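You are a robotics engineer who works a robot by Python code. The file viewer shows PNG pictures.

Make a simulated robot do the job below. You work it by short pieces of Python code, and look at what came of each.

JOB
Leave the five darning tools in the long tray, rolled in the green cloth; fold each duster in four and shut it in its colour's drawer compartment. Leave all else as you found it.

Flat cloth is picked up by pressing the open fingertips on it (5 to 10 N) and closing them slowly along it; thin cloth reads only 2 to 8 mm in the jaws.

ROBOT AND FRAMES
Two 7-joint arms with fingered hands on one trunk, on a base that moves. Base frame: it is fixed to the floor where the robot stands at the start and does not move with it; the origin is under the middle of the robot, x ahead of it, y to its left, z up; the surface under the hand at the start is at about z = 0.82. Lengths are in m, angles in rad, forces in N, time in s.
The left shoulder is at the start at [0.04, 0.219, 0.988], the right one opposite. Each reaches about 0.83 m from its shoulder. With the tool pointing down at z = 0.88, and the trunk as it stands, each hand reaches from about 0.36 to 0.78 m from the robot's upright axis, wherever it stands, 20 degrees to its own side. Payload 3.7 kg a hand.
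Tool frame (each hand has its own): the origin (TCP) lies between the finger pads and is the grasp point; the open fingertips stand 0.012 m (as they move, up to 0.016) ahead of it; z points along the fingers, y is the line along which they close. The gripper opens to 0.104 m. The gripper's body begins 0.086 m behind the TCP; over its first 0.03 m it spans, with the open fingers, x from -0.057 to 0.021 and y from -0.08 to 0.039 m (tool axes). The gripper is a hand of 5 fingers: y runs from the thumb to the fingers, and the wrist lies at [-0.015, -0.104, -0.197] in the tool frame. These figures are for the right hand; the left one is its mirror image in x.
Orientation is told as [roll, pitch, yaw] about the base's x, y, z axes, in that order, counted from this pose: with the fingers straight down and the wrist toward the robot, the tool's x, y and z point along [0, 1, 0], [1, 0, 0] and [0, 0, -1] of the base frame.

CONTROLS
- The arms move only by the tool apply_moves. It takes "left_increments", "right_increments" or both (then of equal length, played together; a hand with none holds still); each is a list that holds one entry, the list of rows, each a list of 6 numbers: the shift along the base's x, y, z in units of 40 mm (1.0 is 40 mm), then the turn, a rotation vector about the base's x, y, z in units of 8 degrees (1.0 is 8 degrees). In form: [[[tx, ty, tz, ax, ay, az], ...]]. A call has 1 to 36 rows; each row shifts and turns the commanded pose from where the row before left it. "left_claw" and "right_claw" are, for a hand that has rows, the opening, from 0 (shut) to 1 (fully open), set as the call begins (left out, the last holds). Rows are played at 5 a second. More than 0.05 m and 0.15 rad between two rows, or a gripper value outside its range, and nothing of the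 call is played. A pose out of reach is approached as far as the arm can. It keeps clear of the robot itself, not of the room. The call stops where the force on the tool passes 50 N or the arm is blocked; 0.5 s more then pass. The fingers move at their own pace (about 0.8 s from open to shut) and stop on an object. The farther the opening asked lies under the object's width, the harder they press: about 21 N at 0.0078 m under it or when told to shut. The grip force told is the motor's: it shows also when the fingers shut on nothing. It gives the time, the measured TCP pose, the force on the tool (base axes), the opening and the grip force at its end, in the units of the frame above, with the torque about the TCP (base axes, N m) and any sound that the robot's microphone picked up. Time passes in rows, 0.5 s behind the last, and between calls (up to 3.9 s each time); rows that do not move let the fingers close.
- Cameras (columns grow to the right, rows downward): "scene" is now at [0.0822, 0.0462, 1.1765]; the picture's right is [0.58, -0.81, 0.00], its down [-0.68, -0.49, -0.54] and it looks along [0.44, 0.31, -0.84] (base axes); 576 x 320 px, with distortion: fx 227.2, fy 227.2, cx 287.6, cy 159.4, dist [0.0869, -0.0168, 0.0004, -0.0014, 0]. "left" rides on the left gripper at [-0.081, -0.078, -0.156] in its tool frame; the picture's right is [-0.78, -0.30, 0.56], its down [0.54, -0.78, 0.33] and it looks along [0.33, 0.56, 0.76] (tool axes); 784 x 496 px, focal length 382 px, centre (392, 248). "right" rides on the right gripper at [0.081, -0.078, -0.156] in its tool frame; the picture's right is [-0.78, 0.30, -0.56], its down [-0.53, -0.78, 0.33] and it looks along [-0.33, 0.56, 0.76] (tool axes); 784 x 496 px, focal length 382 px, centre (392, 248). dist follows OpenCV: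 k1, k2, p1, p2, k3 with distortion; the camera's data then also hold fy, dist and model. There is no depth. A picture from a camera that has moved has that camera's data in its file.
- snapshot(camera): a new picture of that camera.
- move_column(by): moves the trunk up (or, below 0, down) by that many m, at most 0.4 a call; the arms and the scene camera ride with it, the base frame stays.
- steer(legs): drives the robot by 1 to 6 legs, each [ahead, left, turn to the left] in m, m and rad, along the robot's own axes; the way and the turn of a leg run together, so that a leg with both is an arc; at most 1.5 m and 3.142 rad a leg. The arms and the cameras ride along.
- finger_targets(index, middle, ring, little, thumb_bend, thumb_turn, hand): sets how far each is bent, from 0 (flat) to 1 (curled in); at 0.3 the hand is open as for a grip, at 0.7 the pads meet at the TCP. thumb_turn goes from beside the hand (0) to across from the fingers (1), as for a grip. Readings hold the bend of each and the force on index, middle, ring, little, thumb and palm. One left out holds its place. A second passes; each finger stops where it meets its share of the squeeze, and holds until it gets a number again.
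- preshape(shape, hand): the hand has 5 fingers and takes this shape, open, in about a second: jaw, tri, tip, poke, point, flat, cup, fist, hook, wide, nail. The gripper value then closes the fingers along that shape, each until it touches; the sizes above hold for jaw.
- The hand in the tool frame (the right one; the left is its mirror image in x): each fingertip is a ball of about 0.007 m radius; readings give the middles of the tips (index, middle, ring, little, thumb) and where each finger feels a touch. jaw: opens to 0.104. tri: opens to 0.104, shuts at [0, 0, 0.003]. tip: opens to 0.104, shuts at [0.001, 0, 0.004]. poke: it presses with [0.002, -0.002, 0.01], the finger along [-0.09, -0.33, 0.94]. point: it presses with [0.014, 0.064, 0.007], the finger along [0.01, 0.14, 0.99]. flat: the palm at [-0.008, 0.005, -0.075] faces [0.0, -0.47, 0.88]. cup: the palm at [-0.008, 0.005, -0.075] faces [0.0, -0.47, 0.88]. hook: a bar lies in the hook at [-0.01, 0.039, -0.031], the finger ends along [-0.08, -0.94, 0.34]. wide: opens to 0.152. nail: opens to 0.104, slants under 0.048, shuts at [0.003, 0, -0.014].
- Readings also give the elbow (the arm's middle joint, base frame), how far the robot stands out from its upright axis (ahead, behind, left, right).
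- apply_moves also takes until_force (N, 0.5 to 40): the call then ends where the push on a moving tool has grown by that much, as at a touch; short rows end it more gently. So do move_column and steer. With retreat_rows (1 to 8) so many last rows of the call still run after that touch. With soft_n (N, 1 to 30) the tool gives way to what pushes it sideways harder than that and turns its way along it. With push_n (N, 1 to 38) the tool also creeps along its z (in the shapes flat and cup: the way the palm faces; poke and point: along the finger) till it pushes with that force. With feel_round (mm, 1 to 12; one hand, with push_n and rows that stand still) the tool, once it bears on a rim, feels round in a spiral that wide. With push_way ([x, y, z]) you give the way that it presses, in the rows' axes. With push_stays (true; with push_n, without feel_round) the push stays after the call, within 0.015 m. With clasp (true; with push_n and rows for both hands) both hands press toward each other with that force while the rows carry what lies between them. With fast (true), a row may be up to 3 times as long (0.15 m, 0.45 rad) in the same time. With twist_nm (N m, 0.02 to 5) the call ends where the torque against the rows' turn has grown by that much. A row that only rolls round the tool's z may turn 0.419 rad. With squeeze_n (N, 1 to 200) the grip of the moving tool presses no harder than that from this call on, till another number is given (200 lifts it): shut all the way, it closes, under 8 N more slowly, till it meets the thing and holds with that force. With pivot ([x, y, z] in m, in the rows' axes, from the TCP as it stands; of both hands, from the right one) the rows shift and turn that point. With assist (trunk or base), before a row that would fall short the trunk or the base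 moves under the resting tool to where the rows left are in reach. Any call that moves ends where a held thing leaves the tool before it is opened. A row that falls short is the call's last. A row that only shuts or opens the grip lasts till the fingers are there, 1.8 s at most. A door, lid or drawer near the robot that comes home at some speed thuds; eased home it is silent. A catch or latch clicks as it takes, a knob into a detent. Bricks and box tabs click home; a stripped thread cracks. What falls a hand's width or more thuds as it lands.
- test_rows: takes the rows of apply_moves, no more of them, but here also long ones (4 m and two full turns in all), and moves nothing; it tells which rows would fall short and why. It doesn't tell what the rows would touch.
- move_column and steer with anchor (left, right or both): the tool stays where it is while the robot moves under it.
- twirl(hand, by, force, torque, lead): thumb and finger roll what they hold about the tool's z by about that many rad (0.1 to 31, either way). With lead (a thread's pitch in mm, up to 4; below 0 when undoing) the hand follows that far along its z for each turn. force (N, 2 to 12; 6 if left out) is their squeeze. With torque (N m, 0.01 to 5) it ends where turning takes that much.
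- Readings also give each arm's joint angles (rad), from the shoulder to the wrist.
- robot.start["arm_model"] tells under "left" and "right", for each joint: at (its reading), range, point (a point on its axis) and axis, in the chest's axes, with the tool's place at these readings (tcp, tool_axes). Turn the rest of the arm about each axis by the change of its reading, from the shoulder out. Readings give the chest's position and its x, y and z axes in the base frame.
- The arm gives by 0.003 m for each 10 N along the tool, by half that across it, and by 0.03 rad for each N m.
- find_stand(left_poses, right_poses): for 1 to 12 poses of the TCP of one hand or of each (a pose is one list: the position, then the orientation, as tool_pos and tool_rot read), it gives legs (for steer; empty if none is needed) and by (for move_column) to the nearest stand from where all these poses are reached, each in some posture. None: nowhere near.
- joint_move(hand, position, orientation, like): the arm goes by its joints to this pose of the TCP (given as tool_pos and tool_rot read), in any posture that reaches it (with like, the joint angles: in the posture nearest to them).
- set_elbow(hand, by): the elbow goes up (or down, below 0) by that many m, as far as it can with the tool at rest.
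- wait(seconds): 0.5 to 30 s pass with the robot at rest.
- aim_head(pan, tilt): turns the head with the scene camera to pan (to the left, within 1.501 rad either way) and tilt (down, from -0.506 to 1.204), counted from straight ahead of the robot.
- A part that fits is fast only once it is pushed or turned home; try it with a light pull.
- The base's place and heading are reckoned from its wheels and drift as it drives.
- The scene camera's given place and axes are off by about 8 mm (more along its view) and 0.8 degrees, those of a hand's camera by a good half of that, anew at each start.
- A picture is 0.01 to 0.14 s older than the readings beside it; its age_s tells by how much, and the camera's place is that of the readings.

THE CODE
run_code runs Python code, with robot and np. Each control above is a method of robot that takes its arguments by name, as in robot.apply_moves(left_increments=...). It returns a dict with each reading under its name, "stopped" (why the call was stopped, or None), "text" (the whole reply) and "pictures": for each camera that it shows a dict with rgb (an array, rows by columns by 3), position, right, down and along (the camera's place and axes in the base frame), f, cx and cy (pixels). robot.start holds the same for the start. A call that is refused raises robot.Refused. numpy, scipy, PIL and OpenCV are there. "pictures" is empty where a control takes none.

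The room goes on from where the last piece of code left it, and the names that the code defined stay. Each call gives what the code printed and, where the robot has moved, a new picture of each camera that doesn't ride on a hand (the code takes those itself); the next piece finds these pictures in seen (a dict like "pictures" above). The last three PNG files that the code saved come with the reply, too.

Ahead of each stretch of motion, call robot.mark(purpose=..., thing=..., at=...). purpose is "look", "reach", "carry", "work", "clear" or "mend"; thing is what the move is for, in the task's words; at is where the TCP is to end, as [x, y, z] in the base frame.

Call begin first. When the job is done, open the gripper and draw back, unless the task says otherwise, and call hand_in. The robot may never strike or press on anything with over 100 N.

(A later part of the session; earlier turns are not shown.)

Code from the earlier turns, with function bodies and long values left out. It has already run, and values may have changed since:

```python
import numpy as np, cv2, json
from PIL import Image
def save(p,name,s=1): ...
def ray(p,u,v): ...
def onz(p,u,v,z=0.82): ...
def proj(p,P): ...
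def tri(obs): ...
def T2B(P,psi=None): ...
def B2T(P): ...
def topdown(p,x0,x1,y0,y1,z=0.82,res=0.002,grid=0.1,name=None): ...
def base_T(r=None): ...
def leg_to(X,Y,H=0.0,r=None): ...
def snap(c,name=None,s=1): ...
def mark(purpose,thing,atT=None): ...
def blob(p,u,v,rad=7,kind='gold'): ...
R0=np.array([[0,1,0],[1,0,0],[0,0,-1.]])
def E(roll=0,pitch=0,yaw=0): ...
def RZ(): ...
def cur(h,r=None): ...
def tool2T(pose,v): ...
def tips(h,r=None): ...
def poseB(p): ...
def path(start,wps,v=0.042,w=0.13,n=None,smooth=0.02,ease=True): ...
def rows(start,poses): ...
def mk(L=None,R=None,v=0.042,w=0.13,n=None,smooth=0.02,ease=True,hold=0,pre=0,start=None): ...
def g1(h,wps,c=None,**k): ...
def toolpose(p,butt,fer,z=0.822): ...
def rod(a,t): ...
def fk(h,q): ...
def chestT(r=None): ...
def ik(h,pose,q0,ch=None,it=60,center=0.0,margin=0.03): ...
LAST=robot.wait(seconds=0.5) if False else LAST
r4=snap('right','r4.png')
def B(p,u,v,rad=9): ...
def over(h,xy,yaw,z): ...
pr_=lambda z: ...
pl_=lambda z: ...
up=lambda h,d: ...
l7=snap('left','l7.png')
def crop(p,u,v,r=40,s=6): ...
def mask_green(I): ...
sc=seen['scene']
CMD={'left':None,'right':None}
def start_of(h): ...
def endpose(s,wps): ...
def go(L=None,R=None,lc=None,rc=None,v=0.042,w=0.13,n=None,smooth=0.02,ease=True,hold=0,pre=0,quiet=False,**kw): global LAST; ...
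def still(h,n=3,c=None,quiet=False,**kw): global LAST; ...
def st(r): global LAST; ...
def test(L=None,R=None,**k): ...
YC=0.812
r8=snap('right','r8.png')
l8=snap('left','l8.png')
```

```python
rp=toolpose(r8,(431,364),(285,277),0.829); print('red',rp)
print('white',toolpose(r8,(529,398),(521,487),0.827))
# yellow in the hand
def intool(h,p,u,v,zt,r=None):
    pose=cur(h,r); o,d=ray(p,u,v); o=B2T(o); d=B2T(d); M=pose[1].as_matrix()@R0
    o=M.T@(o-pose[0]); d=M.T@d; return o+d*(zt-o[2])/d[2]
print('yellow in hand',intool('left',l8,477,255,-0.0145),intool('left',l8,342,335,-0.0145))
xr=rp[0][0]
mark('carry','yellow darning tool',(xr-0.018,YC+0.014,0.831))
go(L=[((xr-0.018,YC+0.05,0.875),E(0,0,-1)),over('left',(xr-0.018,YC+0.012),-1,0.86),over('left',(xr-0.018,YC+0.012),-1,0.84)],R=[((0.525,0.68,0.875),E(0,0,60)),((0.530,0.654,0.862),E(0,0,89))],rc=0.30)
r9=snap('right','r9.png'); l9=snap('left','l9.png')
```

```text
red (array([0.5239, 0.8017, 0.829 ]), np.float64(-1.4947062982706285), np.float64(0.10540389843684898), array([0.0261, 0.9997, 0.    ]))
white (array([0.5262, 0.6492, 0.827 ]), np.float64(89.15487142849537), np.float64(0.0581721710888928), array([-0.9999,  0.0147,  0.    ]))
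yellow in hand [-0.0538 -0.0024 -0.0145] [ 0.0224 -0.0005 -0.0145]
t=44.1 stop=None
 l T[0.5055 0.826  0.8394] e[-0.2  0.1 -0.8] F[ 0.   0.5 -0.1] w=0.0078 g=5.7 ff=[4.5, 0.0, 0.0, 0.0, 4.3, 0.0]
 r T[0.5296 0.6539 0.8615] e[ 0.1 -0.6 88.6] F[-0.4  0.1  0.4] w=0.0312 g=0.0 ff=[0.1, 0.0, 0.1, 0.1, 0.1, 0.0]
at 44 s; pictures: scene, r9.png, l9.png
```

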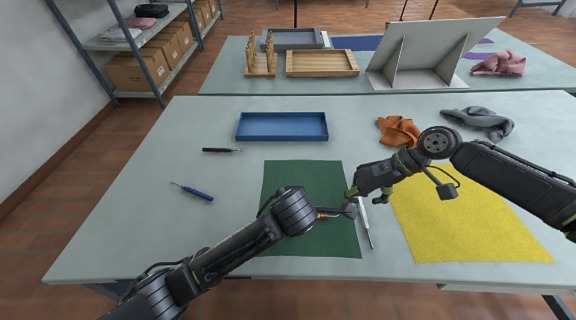

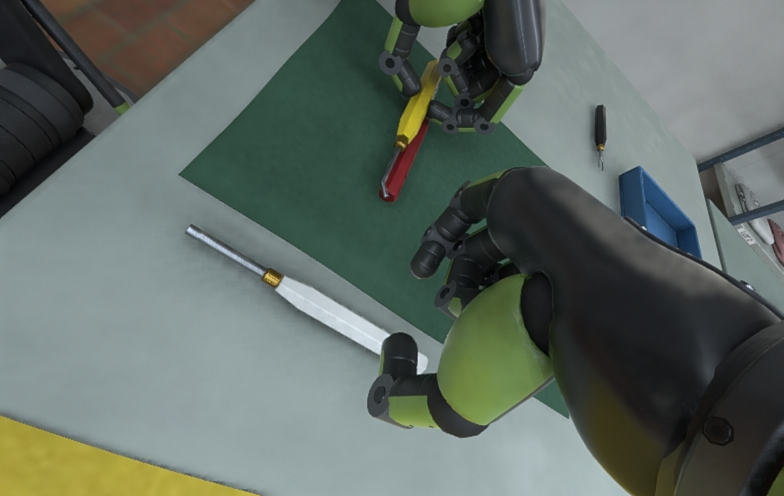

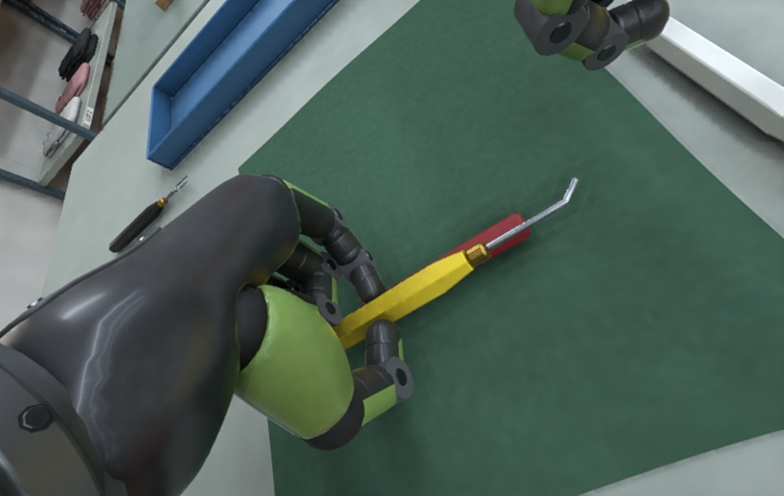

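```python
wp=toolpose(r9,(422,366),(271,277),0.8265); print('white',wp)
print('red butt',B2T(tri([(r9,386,196),(l9,524,226)])[0]))
bl=toolpose(l7,(611,41),(434,95),0.8265); print('blue',bl)
go(L=[over('left',(0.506,YC+0.012),-1,0.8305)],R=[over('right',wp[0],wp[1],0.83),over('right',wp[0],wp[1],0.8145)],v=0.016,rc=0.28,quiet=True)
mark('reach','white darning tool',np.r_[wp[0][:2],0.812])
still('right',4,push_n=3,quiet=True)
still('right',6,c=0,push_n=3,squeeze_n=6)
mark('clear','yellow darning tool',(0.506,YC+0.014,0.87))
go(L=[((0.506,YC+0.014,0.87),None)],lc=0.28,R=[up('right',0.04)],pre=3,v=0.014)
r10=snap('right','r10.png'); l10=snap('left','l10.png')
```

```text
white (array([0.5213, 0.6596, 0.8265]), np.float64(88.0882724799934), np.float64(0.10506489641758213), array([-0.9994,  0.0334,  0.    ]))
red butt [0.5157 0.7512 0.8298]
blue (array([0.607 , 1.1278, 0.8265]), np.float64(-27.367232703793306), np.float64(0.10629552956973835), array([0.4597, 0.8881, 0.    ]))
t=49.1 stop=None
 l T[0.5047 0.8269 0.8289] e[-0.1  0.1 -1. ] F[-0.1  0.2 -0.2] w=0.0078 g=5.8 ff=[4.4, 0.0, 0.1, 0.1, 4.3, 0.0]
 r T[0.5252 0.6602 0.8138] e[ 0.1 -0.5 88.1] F[0.3 0.2 2.6] w=0.0089 g=6.6 ff=[6.5, 0.0, 0.0, 0.1, 6.7, 0.0]
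t=51.8 stop=None
 l T[0.5047 0.8252 0.8702] e[-0.1  0.1 -1. ] F[-0.4  0.1 -0.5] w=0.0291 g=0.0 ff=[0.0, 0.0, 0.1, 0.1, 0.0, 0.1]
 r T[0.525  0.6589 0.8526] e[ 0.1 -0.5 88.1] F[-0.1  0.3 -0.2] w=0.0084 g=5.9 ff=[5.6, 0.0, 0.0, 0.1, 5.5, 0.0]
at 52 s; pictures: scene, r10.png, l10.png
```

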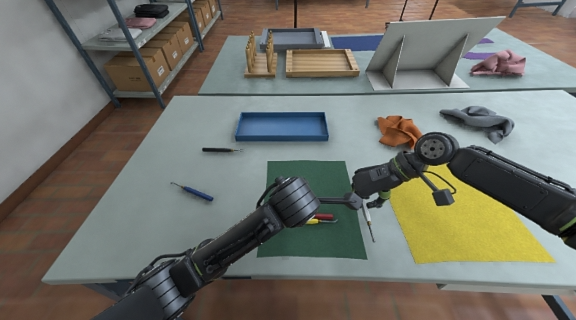

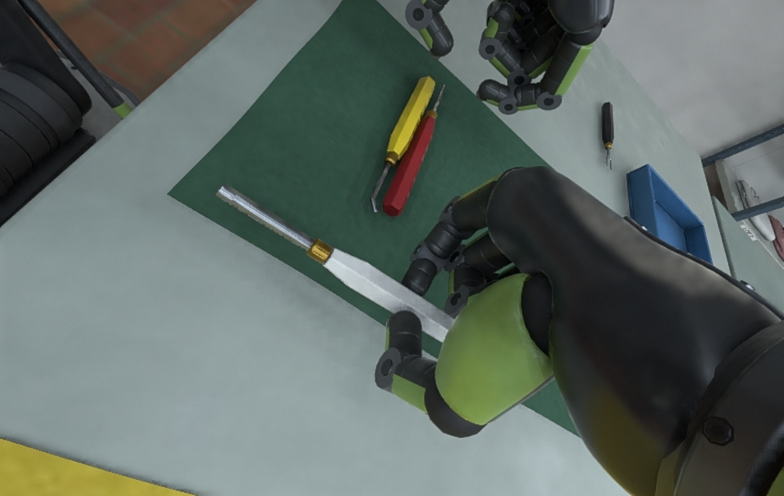

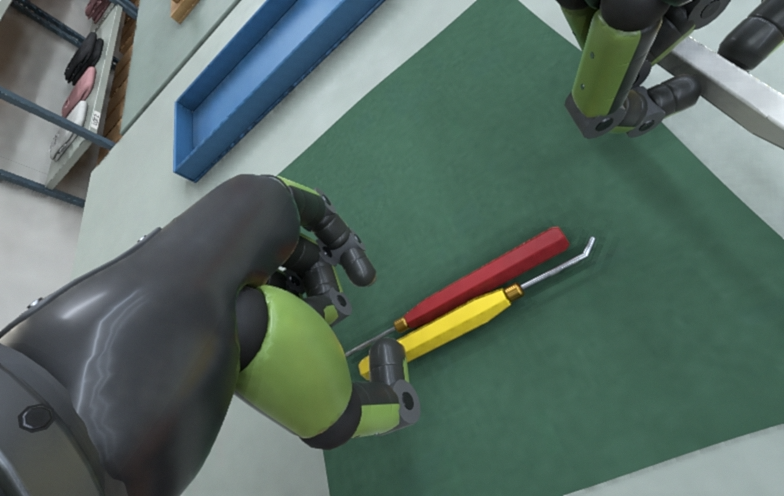

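```python
for k,o in dict(redf=[(r10,432,115),(l10,402,326)],redb=[(r10,391,210),(l10,561,238)],yf=[(r10,392,158),(l10,513,293)],yb=[(r10,428,80),(l10,365,369)]).items():
    X,e=tri(o); print(k,B2T(X),e)
print('corner',B2T(onz(r10,168,193,0.821)),B2T(onz(r10,343,0,0.821)),B2T(onz(l10,330,494,0.821)),B2T(onz(l10,783,238,0.821)))
print('white in hand',intool('right',r10,320,251,-0.0145),intool('right',r10,450,330,-0.0145))
YC=0.803
mark('carry','white darning tool',(0.54,YC-0.012,0.831))
go(L=[((0.56,1.0,0.885),E(0,0,-15)),over('left',(0.607,1.128),-27,0.862)],R=[((0.535,0.70,0.87),E(0,0,50)),over('right',(0.538,YC-0.010),-2,0.865),over('right',(0.538,YC-0.010),-2,0.84)],lc=0.30)
r11=snap('right','r11.png'); l11=snap('left','l11.png')
```

```text
redf [0.5176 0.8409 0.8333] [0.0001, 0.0001]
redb [0.5147 0.7397 0.8286] [0.0002, 0.0002]
yf [0.5005 0.7745 0.8331] [0.0002, 0.0002]
yb [0.5046 0.8734 0.8344] [0.001, 0.001]
corner [0.4075 0.6759 0.821 ] [0.416  0.9007 0.821 ] [0.4541 0.9315 0.821 ] [0.4681 0.6714 0.821 ]
white in hand [ 0.0509  0.0041 -0.0145] [-0.025   0.0057 -0.0145]
t=56.0 stop=None
 l T[0.6063 1.1282 0.8619] e[ -0.2   0.1 -27.2] F[-0.3  1.  -0.4] w=0.0306 g=0.1 ff=[0.0, 0.0, 0.0, 0.0, 0.0, 0.0]
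 r T[0.5359 0.7894 0.8395] e[ 0.1  0.2 -2.2] F[0.7 0.3 0.2] w=0.0084 g=6.0 ff=[5.4, 0.0, 0.0, 0.0, 5.3, 0.0]
at 56 s; pictures: scene, r11.png, l11.png
```

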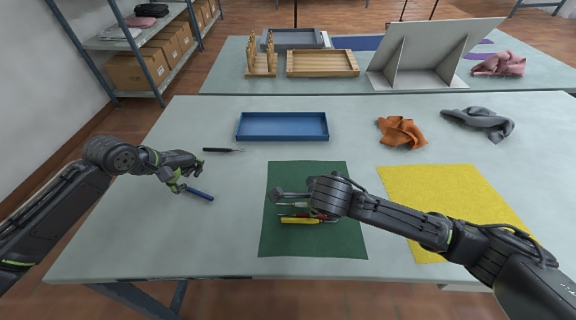

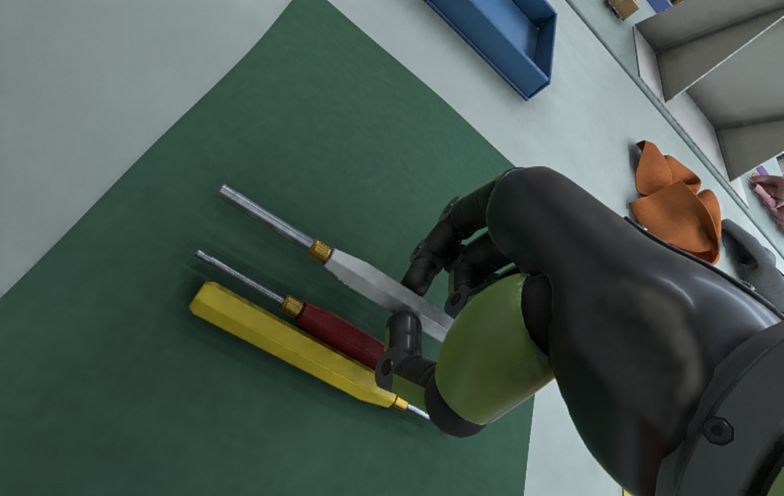

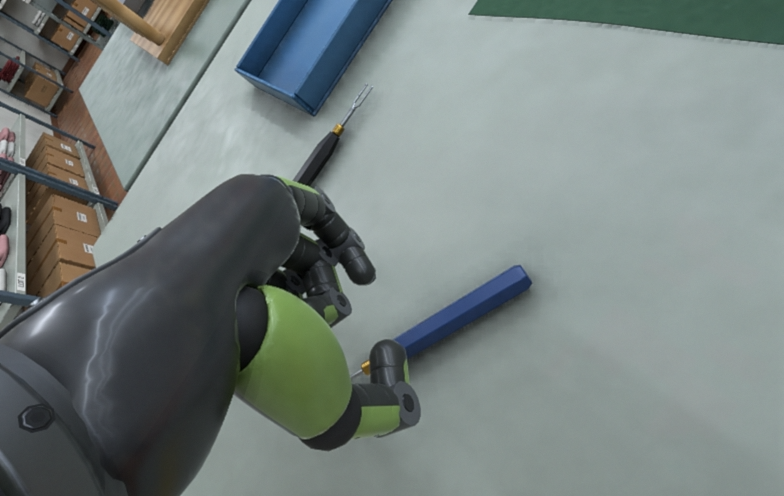

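```python
a=B2T(onz(r11,292,306,0.8295)); b=B2T(onz(r11,320,251,0.854)); print(a,b, B2T(onz(r11,401,403,0.8295)),B2T(onz(r11,200,298,0.8295)))
dx=(a[0]+0.0165)-b[0]; print(dx)
bl=toolpose(l11,(524,277),(366,368),0.8265); print('blue',bl)
p,q=CMD['right']
mark('reach','blue darning tool',np.r_[bl[0][:2],0.812])
go(R=[((p[0]+np.clip(dx,-0.006,0.004),p[1]+0.002,0.8305),q)],L=[over('left',bl[0],bl[1],0.83),over('left',bl[0],bl[1],0.8145)],v=0.016,lc=0.28,quiet=True)
still('left',4,push_n=3,quiet=True)
still('left',6,c=0,push_n=3,squeeze_n=6)
mark('clear','white darning tool',(0.535,YC-0.012,0.87))
go(R=[((CMD['right'][0]+[0,0,0.04]),None)],rc=0.28,L=[up('left',0.04)],pre=3,v=0.014)
r12=snap('right','r12.png'); l12=snap('left','l12.png')
```

```text
[0.5225 0.8367 0.8295] [0.5405 0.8415 0.854 ] [0.5038 0.7676 0.8295] [0.5082 0.8718 0.8295]
-0.0015596212014522548
blue (array([0.6077, 1.1302, 0.8265]), np.float64(-26.76585221826273), np.float64(0.10756933518526741), array([0.4503, 0.8929, 0.    ]))
t=60.4 stop=None
 l T[0.6072 1.1327 0.813 ] e[ -0.3   0.1 -27.1] F[ 0.  -0.3  3.2] w=0.0089 g=6.4 ff=[9.9, 0.1, 0.1, 0.0, 8.4, 0.0]
 r T[0.5351 0.7928 0.83  ] e[-0.1  0.2 -2.2] F[ 0.3  0.4 -0.1] w=0.0084 g=5.5 ff=[5.5, 0.1, 0.1, 0.0, 5.3, 0.0]
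t=63.0 stop=None
 l T[0.6074 1.1306 0.8515] e[ -0.3   0.1 -27.1] F[ 0.2 -0.3 -1.1] w=0.0081 g=5.6 ff=[6.0, 0.0, 0.0, 0.0, 5.8, 0.0]
 r T[0.5357 0.7925 0.8688] e[-0.1  0.2 -2.2] F[ 0.6 -0.2  0.7] w=0.0300 g=0.1 ff=[0.0, 0.1, 0.0, 0.0, 0.1, 0.1]
at 63 s; pictures: scene, r12.png, l12.png
```

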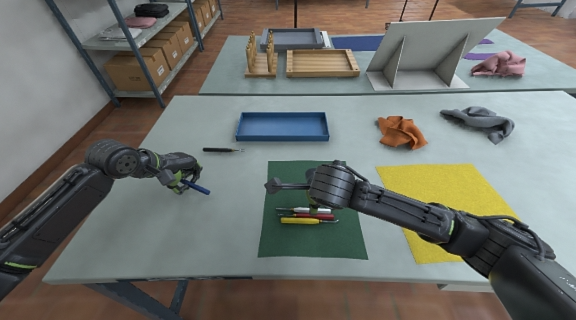

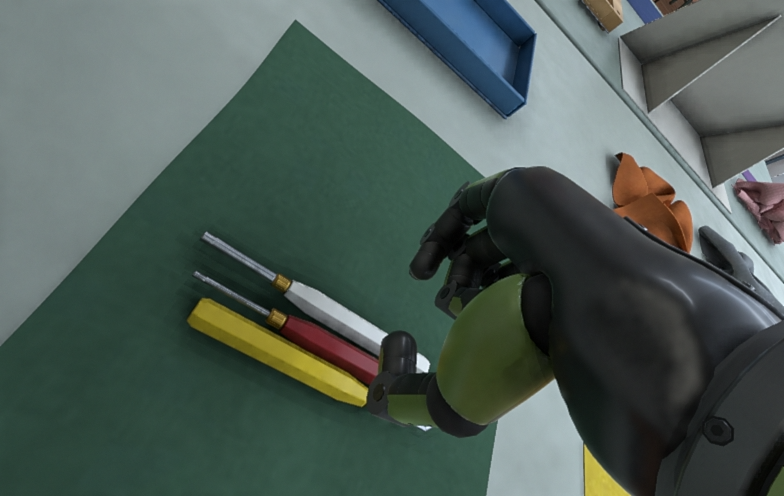

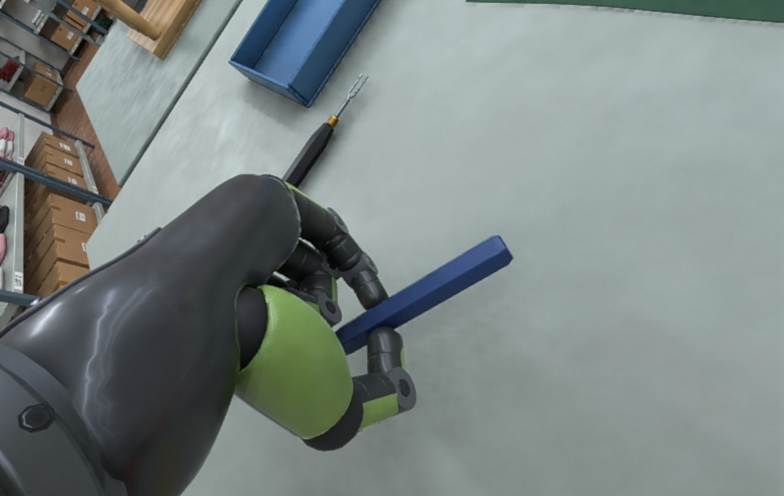

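```python
print('blue in hand',intool('left',l12,505,249,-0.0145),intool('left',l12,343,341,-0.0145))
mark('carry','blue darning tool',(0.526,YC-0.008,0.83))
go(R=[((0.50,0.57,0.885),E(0,0,0))],L=[((0.55,0.93,0.875),E(0,0,-8)),over('left',(0.526,YC-0.010),-2,0.868),over('left',(0.526,YC-0.010),-2,0.842)],v=0.036)
l13=snap('left','l13.png')
print(B2T(onz(l13,505,249,cur('left')[0][2]+0.0145)))
```

```text
blue in hand [-0.0644 -0.007  -0.0145] [ 0.0225 -0.0042 -0.0145]
t=66.8 stop=None
 l T[0.5271 0.7949 0.8386] e[ 0.3 -0.  -1.9] F[0.2 1.  0.2] w=0.0083 g=5.3 ff=[6.6, 0.1, 0.0, 0.0, 6.2, 0.0]
 r T[0.4978 0.5703 0.8832] e[ 0.3  0.3 -0.1] F[-0.1  0.   0.3] w=0.0300 g=0.2 ff=[0.0, 0.0, 0.0, 0.1, 0.1, 0.1]
[0.5189 0.7309 0.8531]
at 67 s; pictures: scene, l13.png
```

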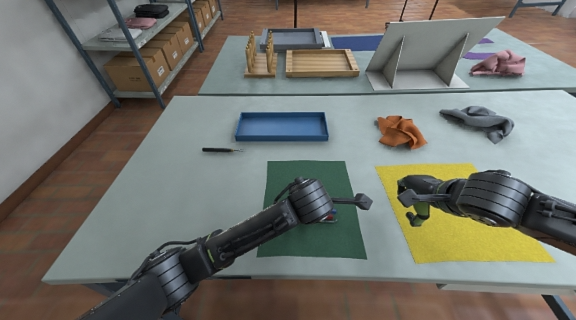

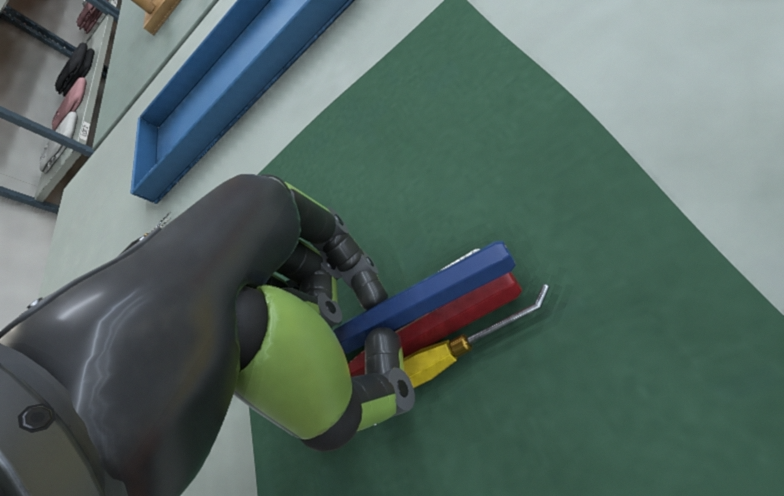

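```python
rb=B2T(onz(l13,513,285,0.829)); print(rb)
go(L=[((0.5255,0.7975,0.8295),E(0,0,0))],v=0.01,quiet=True)
bk=toolpose(l10 if False else l8,(317,81),(391,12),0.8265); print(bk)
bf=B2T(onz(l12,332,121,0.8265)); print(bf)
mark('reach','black darning tool',(0.79,1.097,0.862))
go(L=[((0.5255,0.7975,0.88),None),((0.70,1.02,0.89),None),over('left',(0.79,1.097),-2,0.862)],lc=0.30,pre=3)
l14=snap('left','l14.png'); save(snap('scene'),'s.png',2.5)
```

```text
[0.5141 0.7389 0.829 ]
(array([0.789 , 1.098 , 0.8265]), np.float64(-1.742955475115508), np.float64(0.10092171418976921), array([-0.0304, -0.9995,  0.    ]))
[0.7863 1.0489 0.8265]
t=72.3 stop=None
 l T[0.7897 1.098  0.8624] e[ 0.5  0.  -1.6] F[-0.3  0.6  0.8] w=0.0325 g=0.1 ff=[0.0, 0.1, 0.0, 0.1, 0.0, 0.1]
 r T[0.4976 0.5704 0.8833] e[ 0.3  0.3 -0.2] F[0.2 0.5 0.9] w=0.0300 g=0.0 ff=[0.0, 0.1, 0.0, 0.0, 0.0, 0.0]
at 72 s; pictures: scene, l14.png, s.png
```

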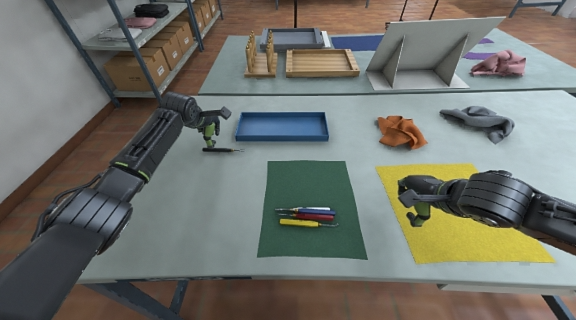

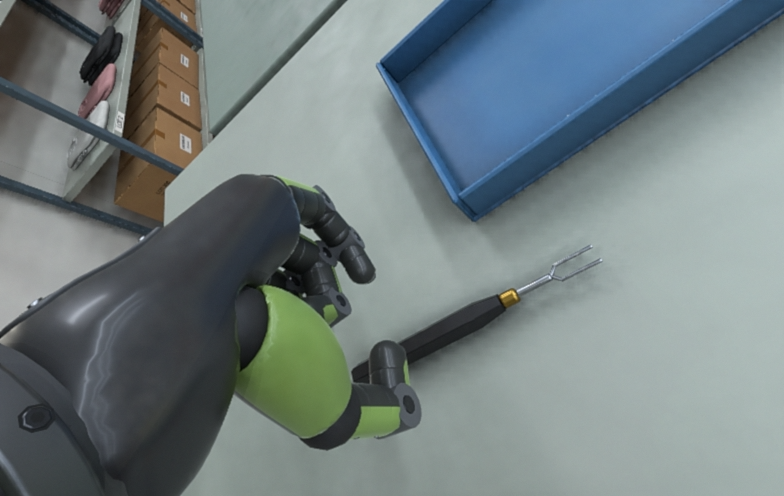

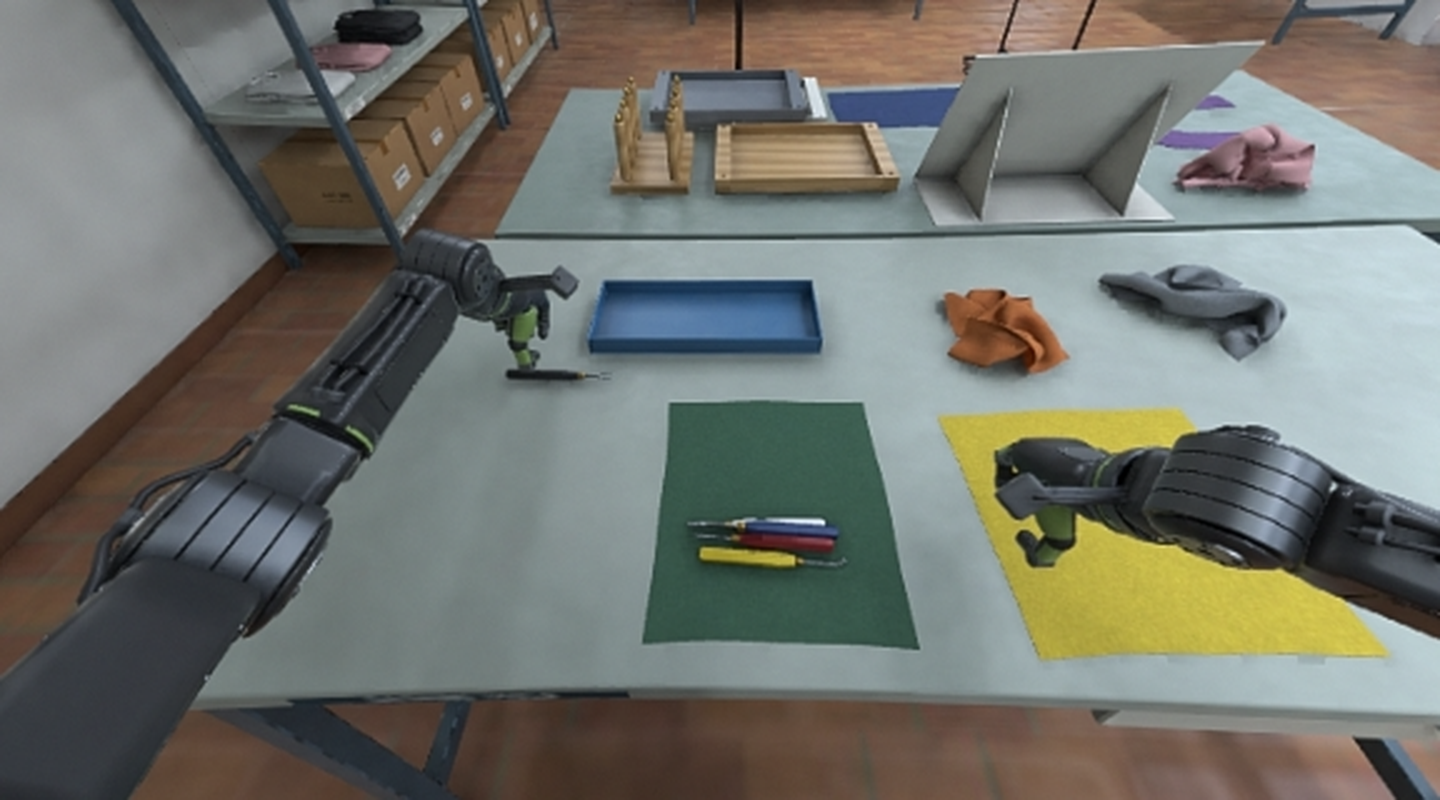

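```python
bk=toolpose(l14,(356,375),(509,298),0.8265); print(bk)
g=bk[0]+[0.002,0,0]
mark('reach','black darning tool',np.r_[g[:2],0.812])
go(L=[over('left',g,bk[1],0.83),over('left',g,bk[1],0.8145)],v=0.018,lc=0.28,quiet=True)
still('left',4,push_n=3,quiet=True)
still('left',6,c=0,push_n=3,squeeze_n=6)
mark('carry','black darning tool',(0.508,YC+0.012,0.83))
p=cur('left')[0]
go(L=[(p+[0,0,0.03],None)],v=0.012,ease=False,quiet=True)
go(L=[(p+[-0.03,-0.01,0.06],None),((0.52,0.84,0.88),E(0,0,-2)),over('left',(0.506,YC+0.010),-2,0.865),over('left',(0.506,YC+0.010),-2,0.848)],v=0.036)
l15=snap('left','l15.png')
```

```text
(array([0.7858, 1.0982, 0.8265]), np.float64(-4.415036380428205), np.float64(0.10440719013395741), array([-0.077, -0.997,  0.   ]))
t=76.6 stop=None
 l T[0.7883 1.0977 0.8142] e[ 0.  0. -4.] F[0.3 0.3 2.9] w=0.0079 g=5.9 ff=[10.2, 0.0, 0.1, 0.0, 7.0, 0.0]
 r T[0.4976 0.5702 0.8833] e[ 0.3  0.3 -0.2] F[-0.2 -0.1 -0.1] w=0.0300 g=0.0 ff=[0.1, 0.1, 0.0, 0.0, 0.1, 0.1]
t=81.1 stop=None
 l T[0.5049 0.8155 0.8456] e[ 0.4  0.4 -2.1] F[ 0.3 -0.3 -1. ] w=0.0079 g=5.7 ff=[6.5, 0.0, 0.0, 0.0, 6.4, 0.1]
 r T[0.4977 0.5707 0.8833] e[ 0.3  0.3 -0.1] F[-0.1  0.   0.8] w=0.0300 g=0.0 ff=[0.0, 0.0, 0.1, 0.0, 0.0, 0.0]
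at 81 s; pictures: scene, l15.png
```

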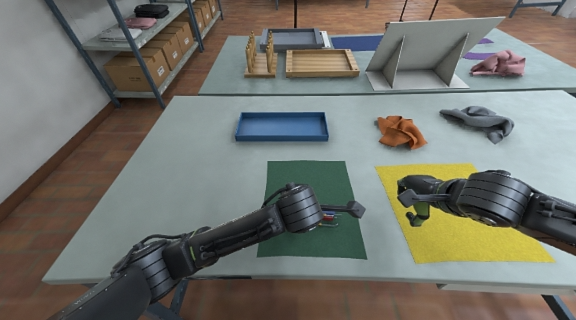

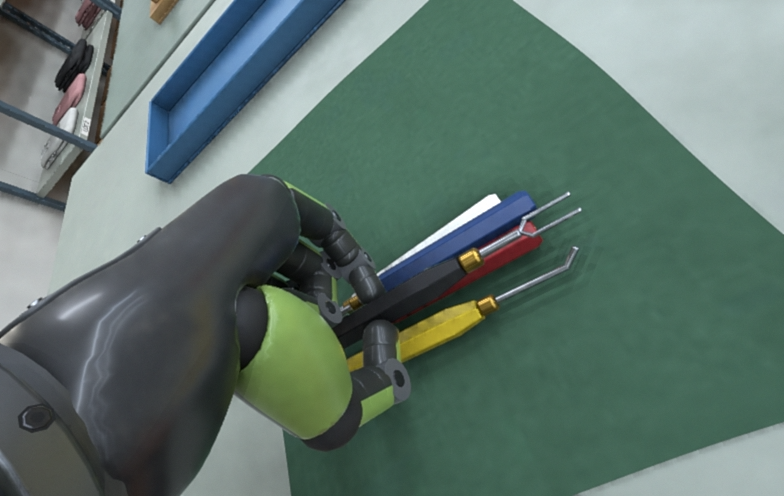

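```python
yf=B2T(onz(l15,487,305,0.829)); rb=B2T(onz(l15,533,238,0.829)); bf=B2T(onz(l15,470,262,0.8456+0.0145)); print(yf,rb,bf)
dx=(yf[0]+rb[0])/2-bf[0]; print(dx)
p,q=CMD['left']
go(L=[((p[0]+np.clip(dx,-0.006,0.003),p[1],0.839),q)],v=0.01,quiet=True)
p,q=CMD['left']
mark('clear','darning tools',(0.52,1.0,0.88))
test(L=[(p+[0,0,0.04],None),((0.52,0.99,0.885),E(0,0,-80))])
go(L=[(p+[0,0,0.04],None),((0.52,0.99,0.885),E(0,0,-80))],lc=0.2,pre=3)
l16=snap('left','l16.png'); save(snap('scene'),'s.png',2.5)
```

```text
[0.4927 0.7766 0.829 ] [0.5087 0.742  0.829 ] [0.5002 0.767  0.8601]
0.0004719941371382763
14 rows: every row is in reach
t=87.2 stop=None
 l T[0.5181 0.9905 0.8832] e[  0.1  -0.2 -80.4] F[ 0.3 -0.3  0.1] w=0.0215 g=0.1 ff=[0.0, 0.0, 0.1, 0.1, 0.0, 0.0]
 r T[0.498  0.5711 0.8839] e[ 0.3  0.3 -0.2] F[ 0.5  0.4 -1.1] w=0.0300 g=0.0 ff=[0.0, 0.1, 0.0, 0.0, 0.1, 0.0]
at 87 s; pictures: scene, l16.png, s.png
```

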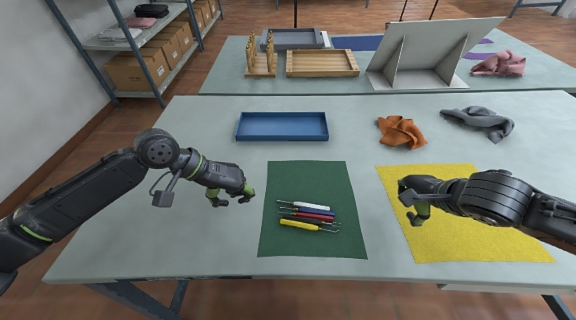

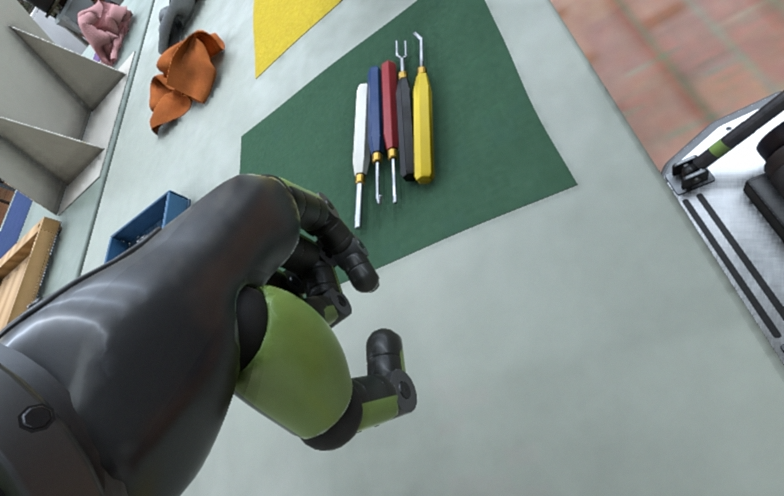

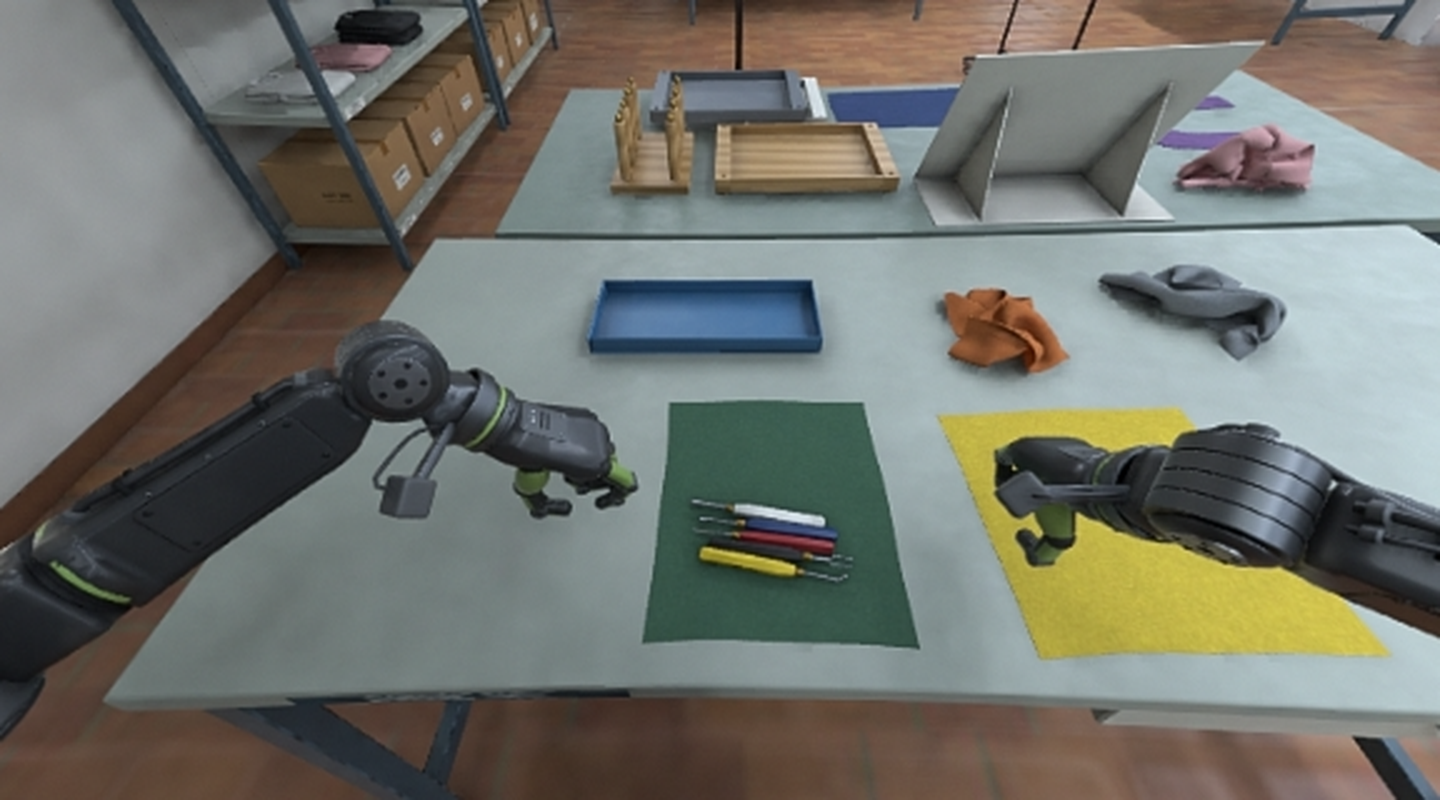

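```python
topdown(l16,0.38,0.76,0.62,1.0,z=0.8215,res=0.0005,grid=0.02,name='a.png')
topdown(l16,0.38,0.76,0.62,1.0,z=0.829,res=0.0005,grid=0.02,name='b.png')
import shutil,os
print(shutil.which('gcc'),shutil.which('cc'),os.cpu_count())
try:
    import numba; print('numba')
except Exception as e: print(e)
```

```text
None None 2
No module named 'numba'
at 87 s; pictures: a.png, b.png
```

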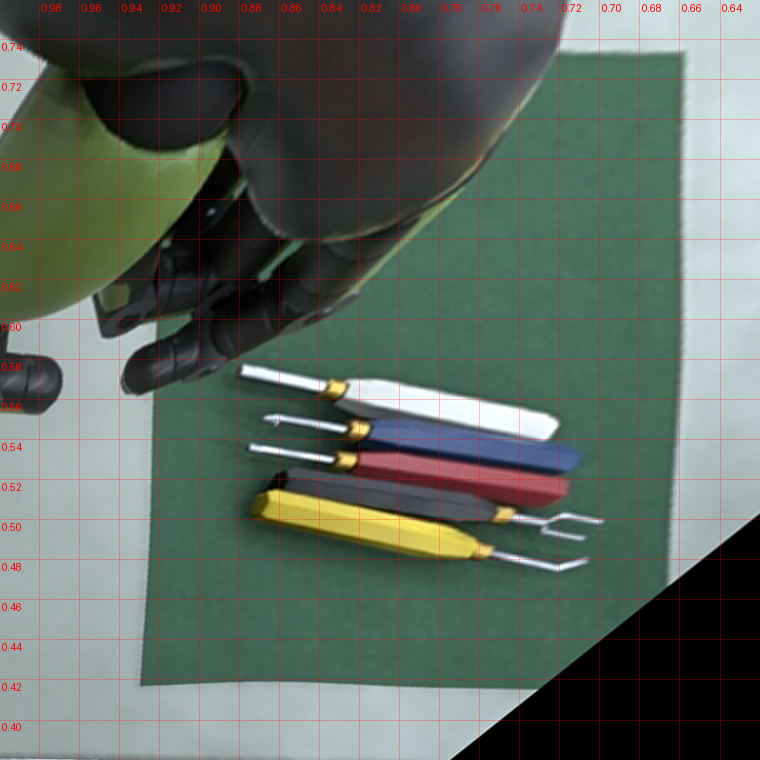

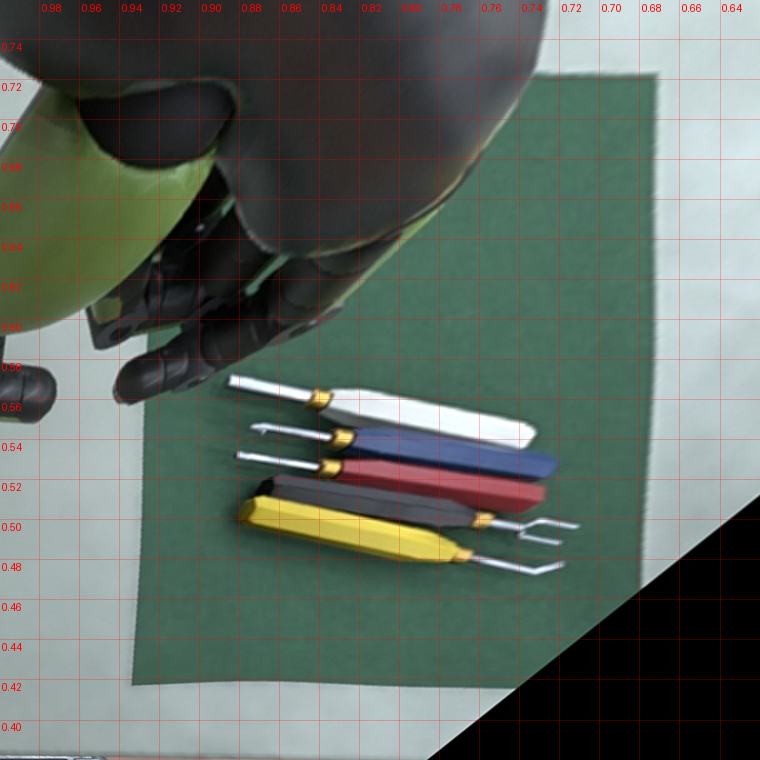

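```python
for ro,ya in((5,0),(5,8),(8,5)):
    print(ro,ya)
    test(L=[((0.47,0.95,0.885),E(-ro,0,-20)),((0.45,0.903,0.84),E(-ro,0,-ya)),((0.46,0.903,0.89),E(-ro,10,-ya)),((0.58,0.903,0.86),E(-ro,40,-ya))],R=[((0.47,0.66,0.885),E(ro,0,ya)),((0.45,0.70,0.84),E(ro,0,ya)),((0.46,0.70,0.89),E(ro,10,ya)),((0.58,0.70,0.86),E(ro,40,ya))])
```

```text
5 0
19 rows: every row is in reach
5 8
18 rows: every row is in reach
8 5
18 rows: every row is in reach
at 87 s; pictures: scene
```

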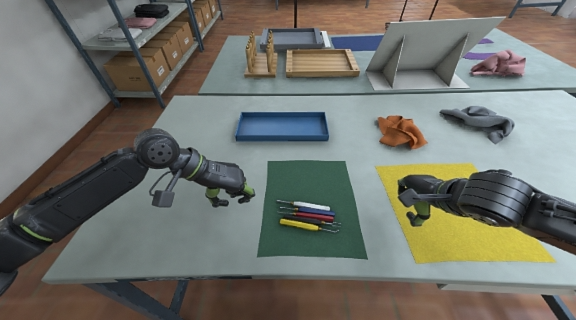

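```python
mark('reach','green cloth',(0.452,0.70,0.85))
robot.preshape(shape='jaw',hand='left'); LAST=robot.preshape(shape='jaw',hand='right')
qL_=E(-5,-1,-3); qR_=E(5,-1,3)
go(L=[((0.465,0.93,0.88),E(-5,0,-15)),((0.452,0.905,0.852),qL_)],R=[((0.46,0.68,0.88),qR_),((0.452,0.699,0.852),qR_)],lc=0.40,rc=0.40)
print(tips('left'),tips('right'))
l17=snap('left','l17.png'); r17=snap('right','r17.png'); save(snap('scene'),'s.png',2.5)
print(B2T(onz(l16,577,184,0.8215)))
```

```text
t=92.4 stop=None
 l T[0.4498 0.9049 0.85  ] e[-4.6 -0.7 -3.4] F[0.1 0.3 0. ] w=0.0408 g=0.0 ff=[0.1, 0.1, 0.1, 0.0, 0.1, 0.1]
 r T[0.45   0.7002 0.8489] e[ 4.6 -0.5  2.9] F[ 0.6 -0.7  0.3] w=0.0421 g=0.1 ff=[0.0, 0.0, 0.1, 0.1, 0.1, 0.0]
[[0.4778 0.8982 0.8466]
 [0.4783 0.9146 0.8454]
 [0.4805 0.9304 0.8481]
 [0.483  0.9459 0.8584]
 [0.4205 0.9063 0.8466]] [[0.4784 0.7077 0.8461]
 [0.479  0.6908 0.8442]
 [0.4803 0.6756 0.8472]
 [0.4821 0.6583 0.8579]
 [0.4217 0.699  0.8464]]
[0.4172 0.9298 0.8215]
at 92 s; pictures: scene, l17.png, r17.png, s.png
```

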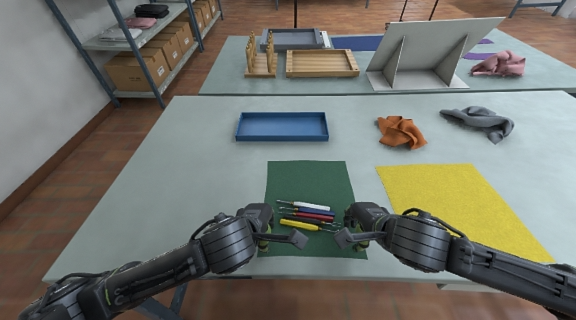

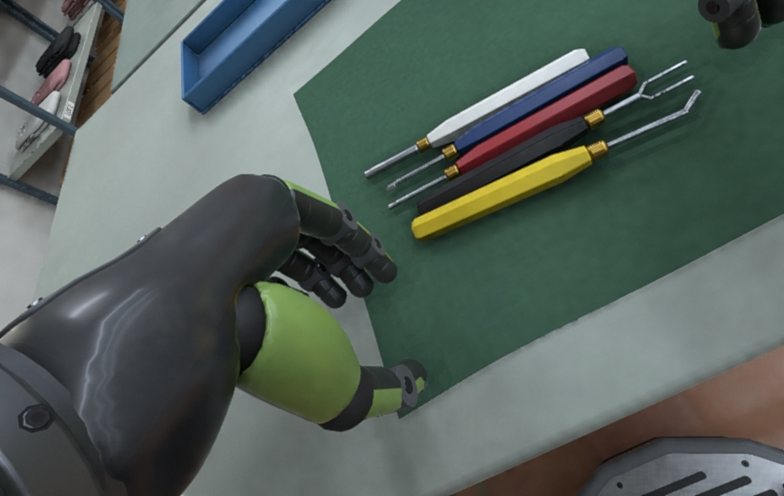

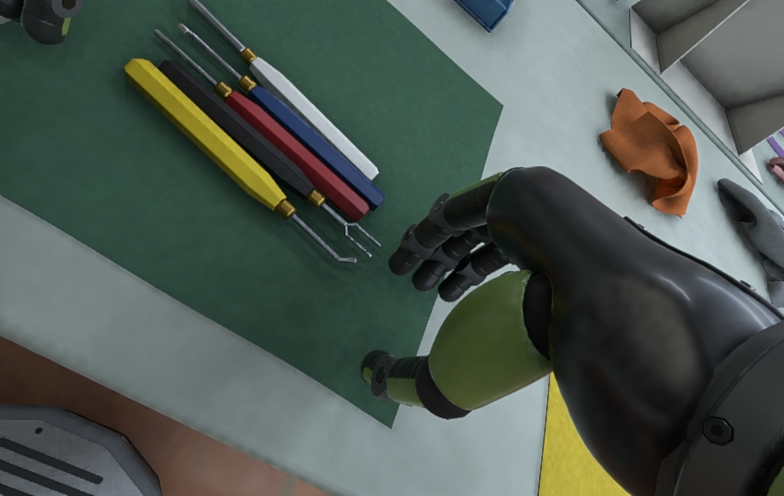

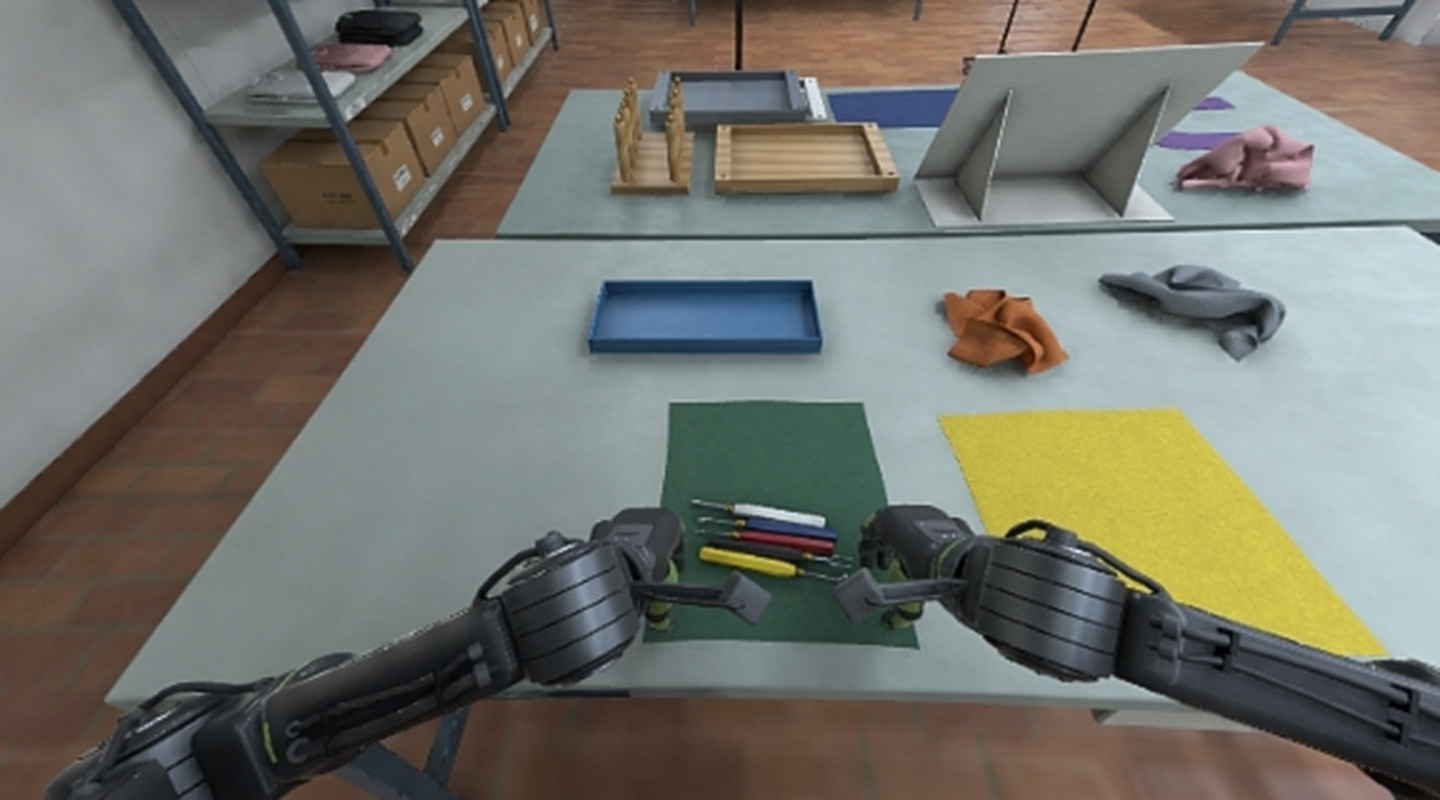

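```python
def tips_s(h): 
    t=tips(h); return np.round(t[[0,1,4]],4).tolist()
go(L=[((0.449,0.905,0.834),E(-5,-1.5,-3))],R=[((0.448,0.696,0.834),E(5,-1.5,3))],lc=0.36,rc=0.36,v=0.01,quiet=True)
mark('work','green cloth',(0.449,0.696,0.831))
still('both',4,push_n=6)
print(tips_s('left'),tips_s('right'))
still('both',8,c=0,push_n=6,squeeze_n=7.5)
print(tips_s('left'),tips_s('right'))
l18=snap('left','l18.png'); r18=snap('right','r18.png')
```

```text
t=94.8 stop=None
 l T[0.4476 0.9043 0.8336] e[-4.6 -1.3 -3.3] F[0.4 0.2 5.4] w=0.0383 g=0.0 ff=[0.0, 0.0, 0.0, 0.0, 0.0, 0.0]
 r T[0.4466 0.6966 0.8333] e[ 5.2 -1.3  2.8] F[ 0.3 -0.2  5.6] w=0.0360 g=0.0 ff=[0.0, 0.0, 0.0, 0.1, 0.0, 0.1]
[[0.4726, 0.8967, 0.8304], [0.4749, 0.9133, 0.8288], [0.4201, 0.9058, 0.8299]] [[0.4727, 0.7049, 0.8303], [0.4728, 0.6872, 0.8286], [0.4205, 0.6955, 0.8302]]
t=97.1 stop=None
 l T[0.448  0.9036 0.8331] e[-4.9 -1.4 -3.4] F[-0.4 -0.4  6.4] w=0.0000 g=7.6 ff=[0.1, 0.0, 0.0, 0.0, 0.0, 0.1]
 r T[0.4453 0.6987 0.833 ] e[ 5.3 -1.2  2.9] F[0.1 0.8 6.1] w=0.0000 g=7.6 ff=[0.0, 0.0, 0.0, 0.0, 0.0, 0.0]
[[0.4495, 0.8961, 0.83], [0.4506, 0.9142, 0.8283], [0.4371, 0.9039, 0.8294]] [[0.4479, 0.706, 0.83], [0.4519, 0.6883, 0.828], [0.4375, 0.6989, 0.8287]]
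at 97 s; pictures: scene, l18.png, r18.png
```

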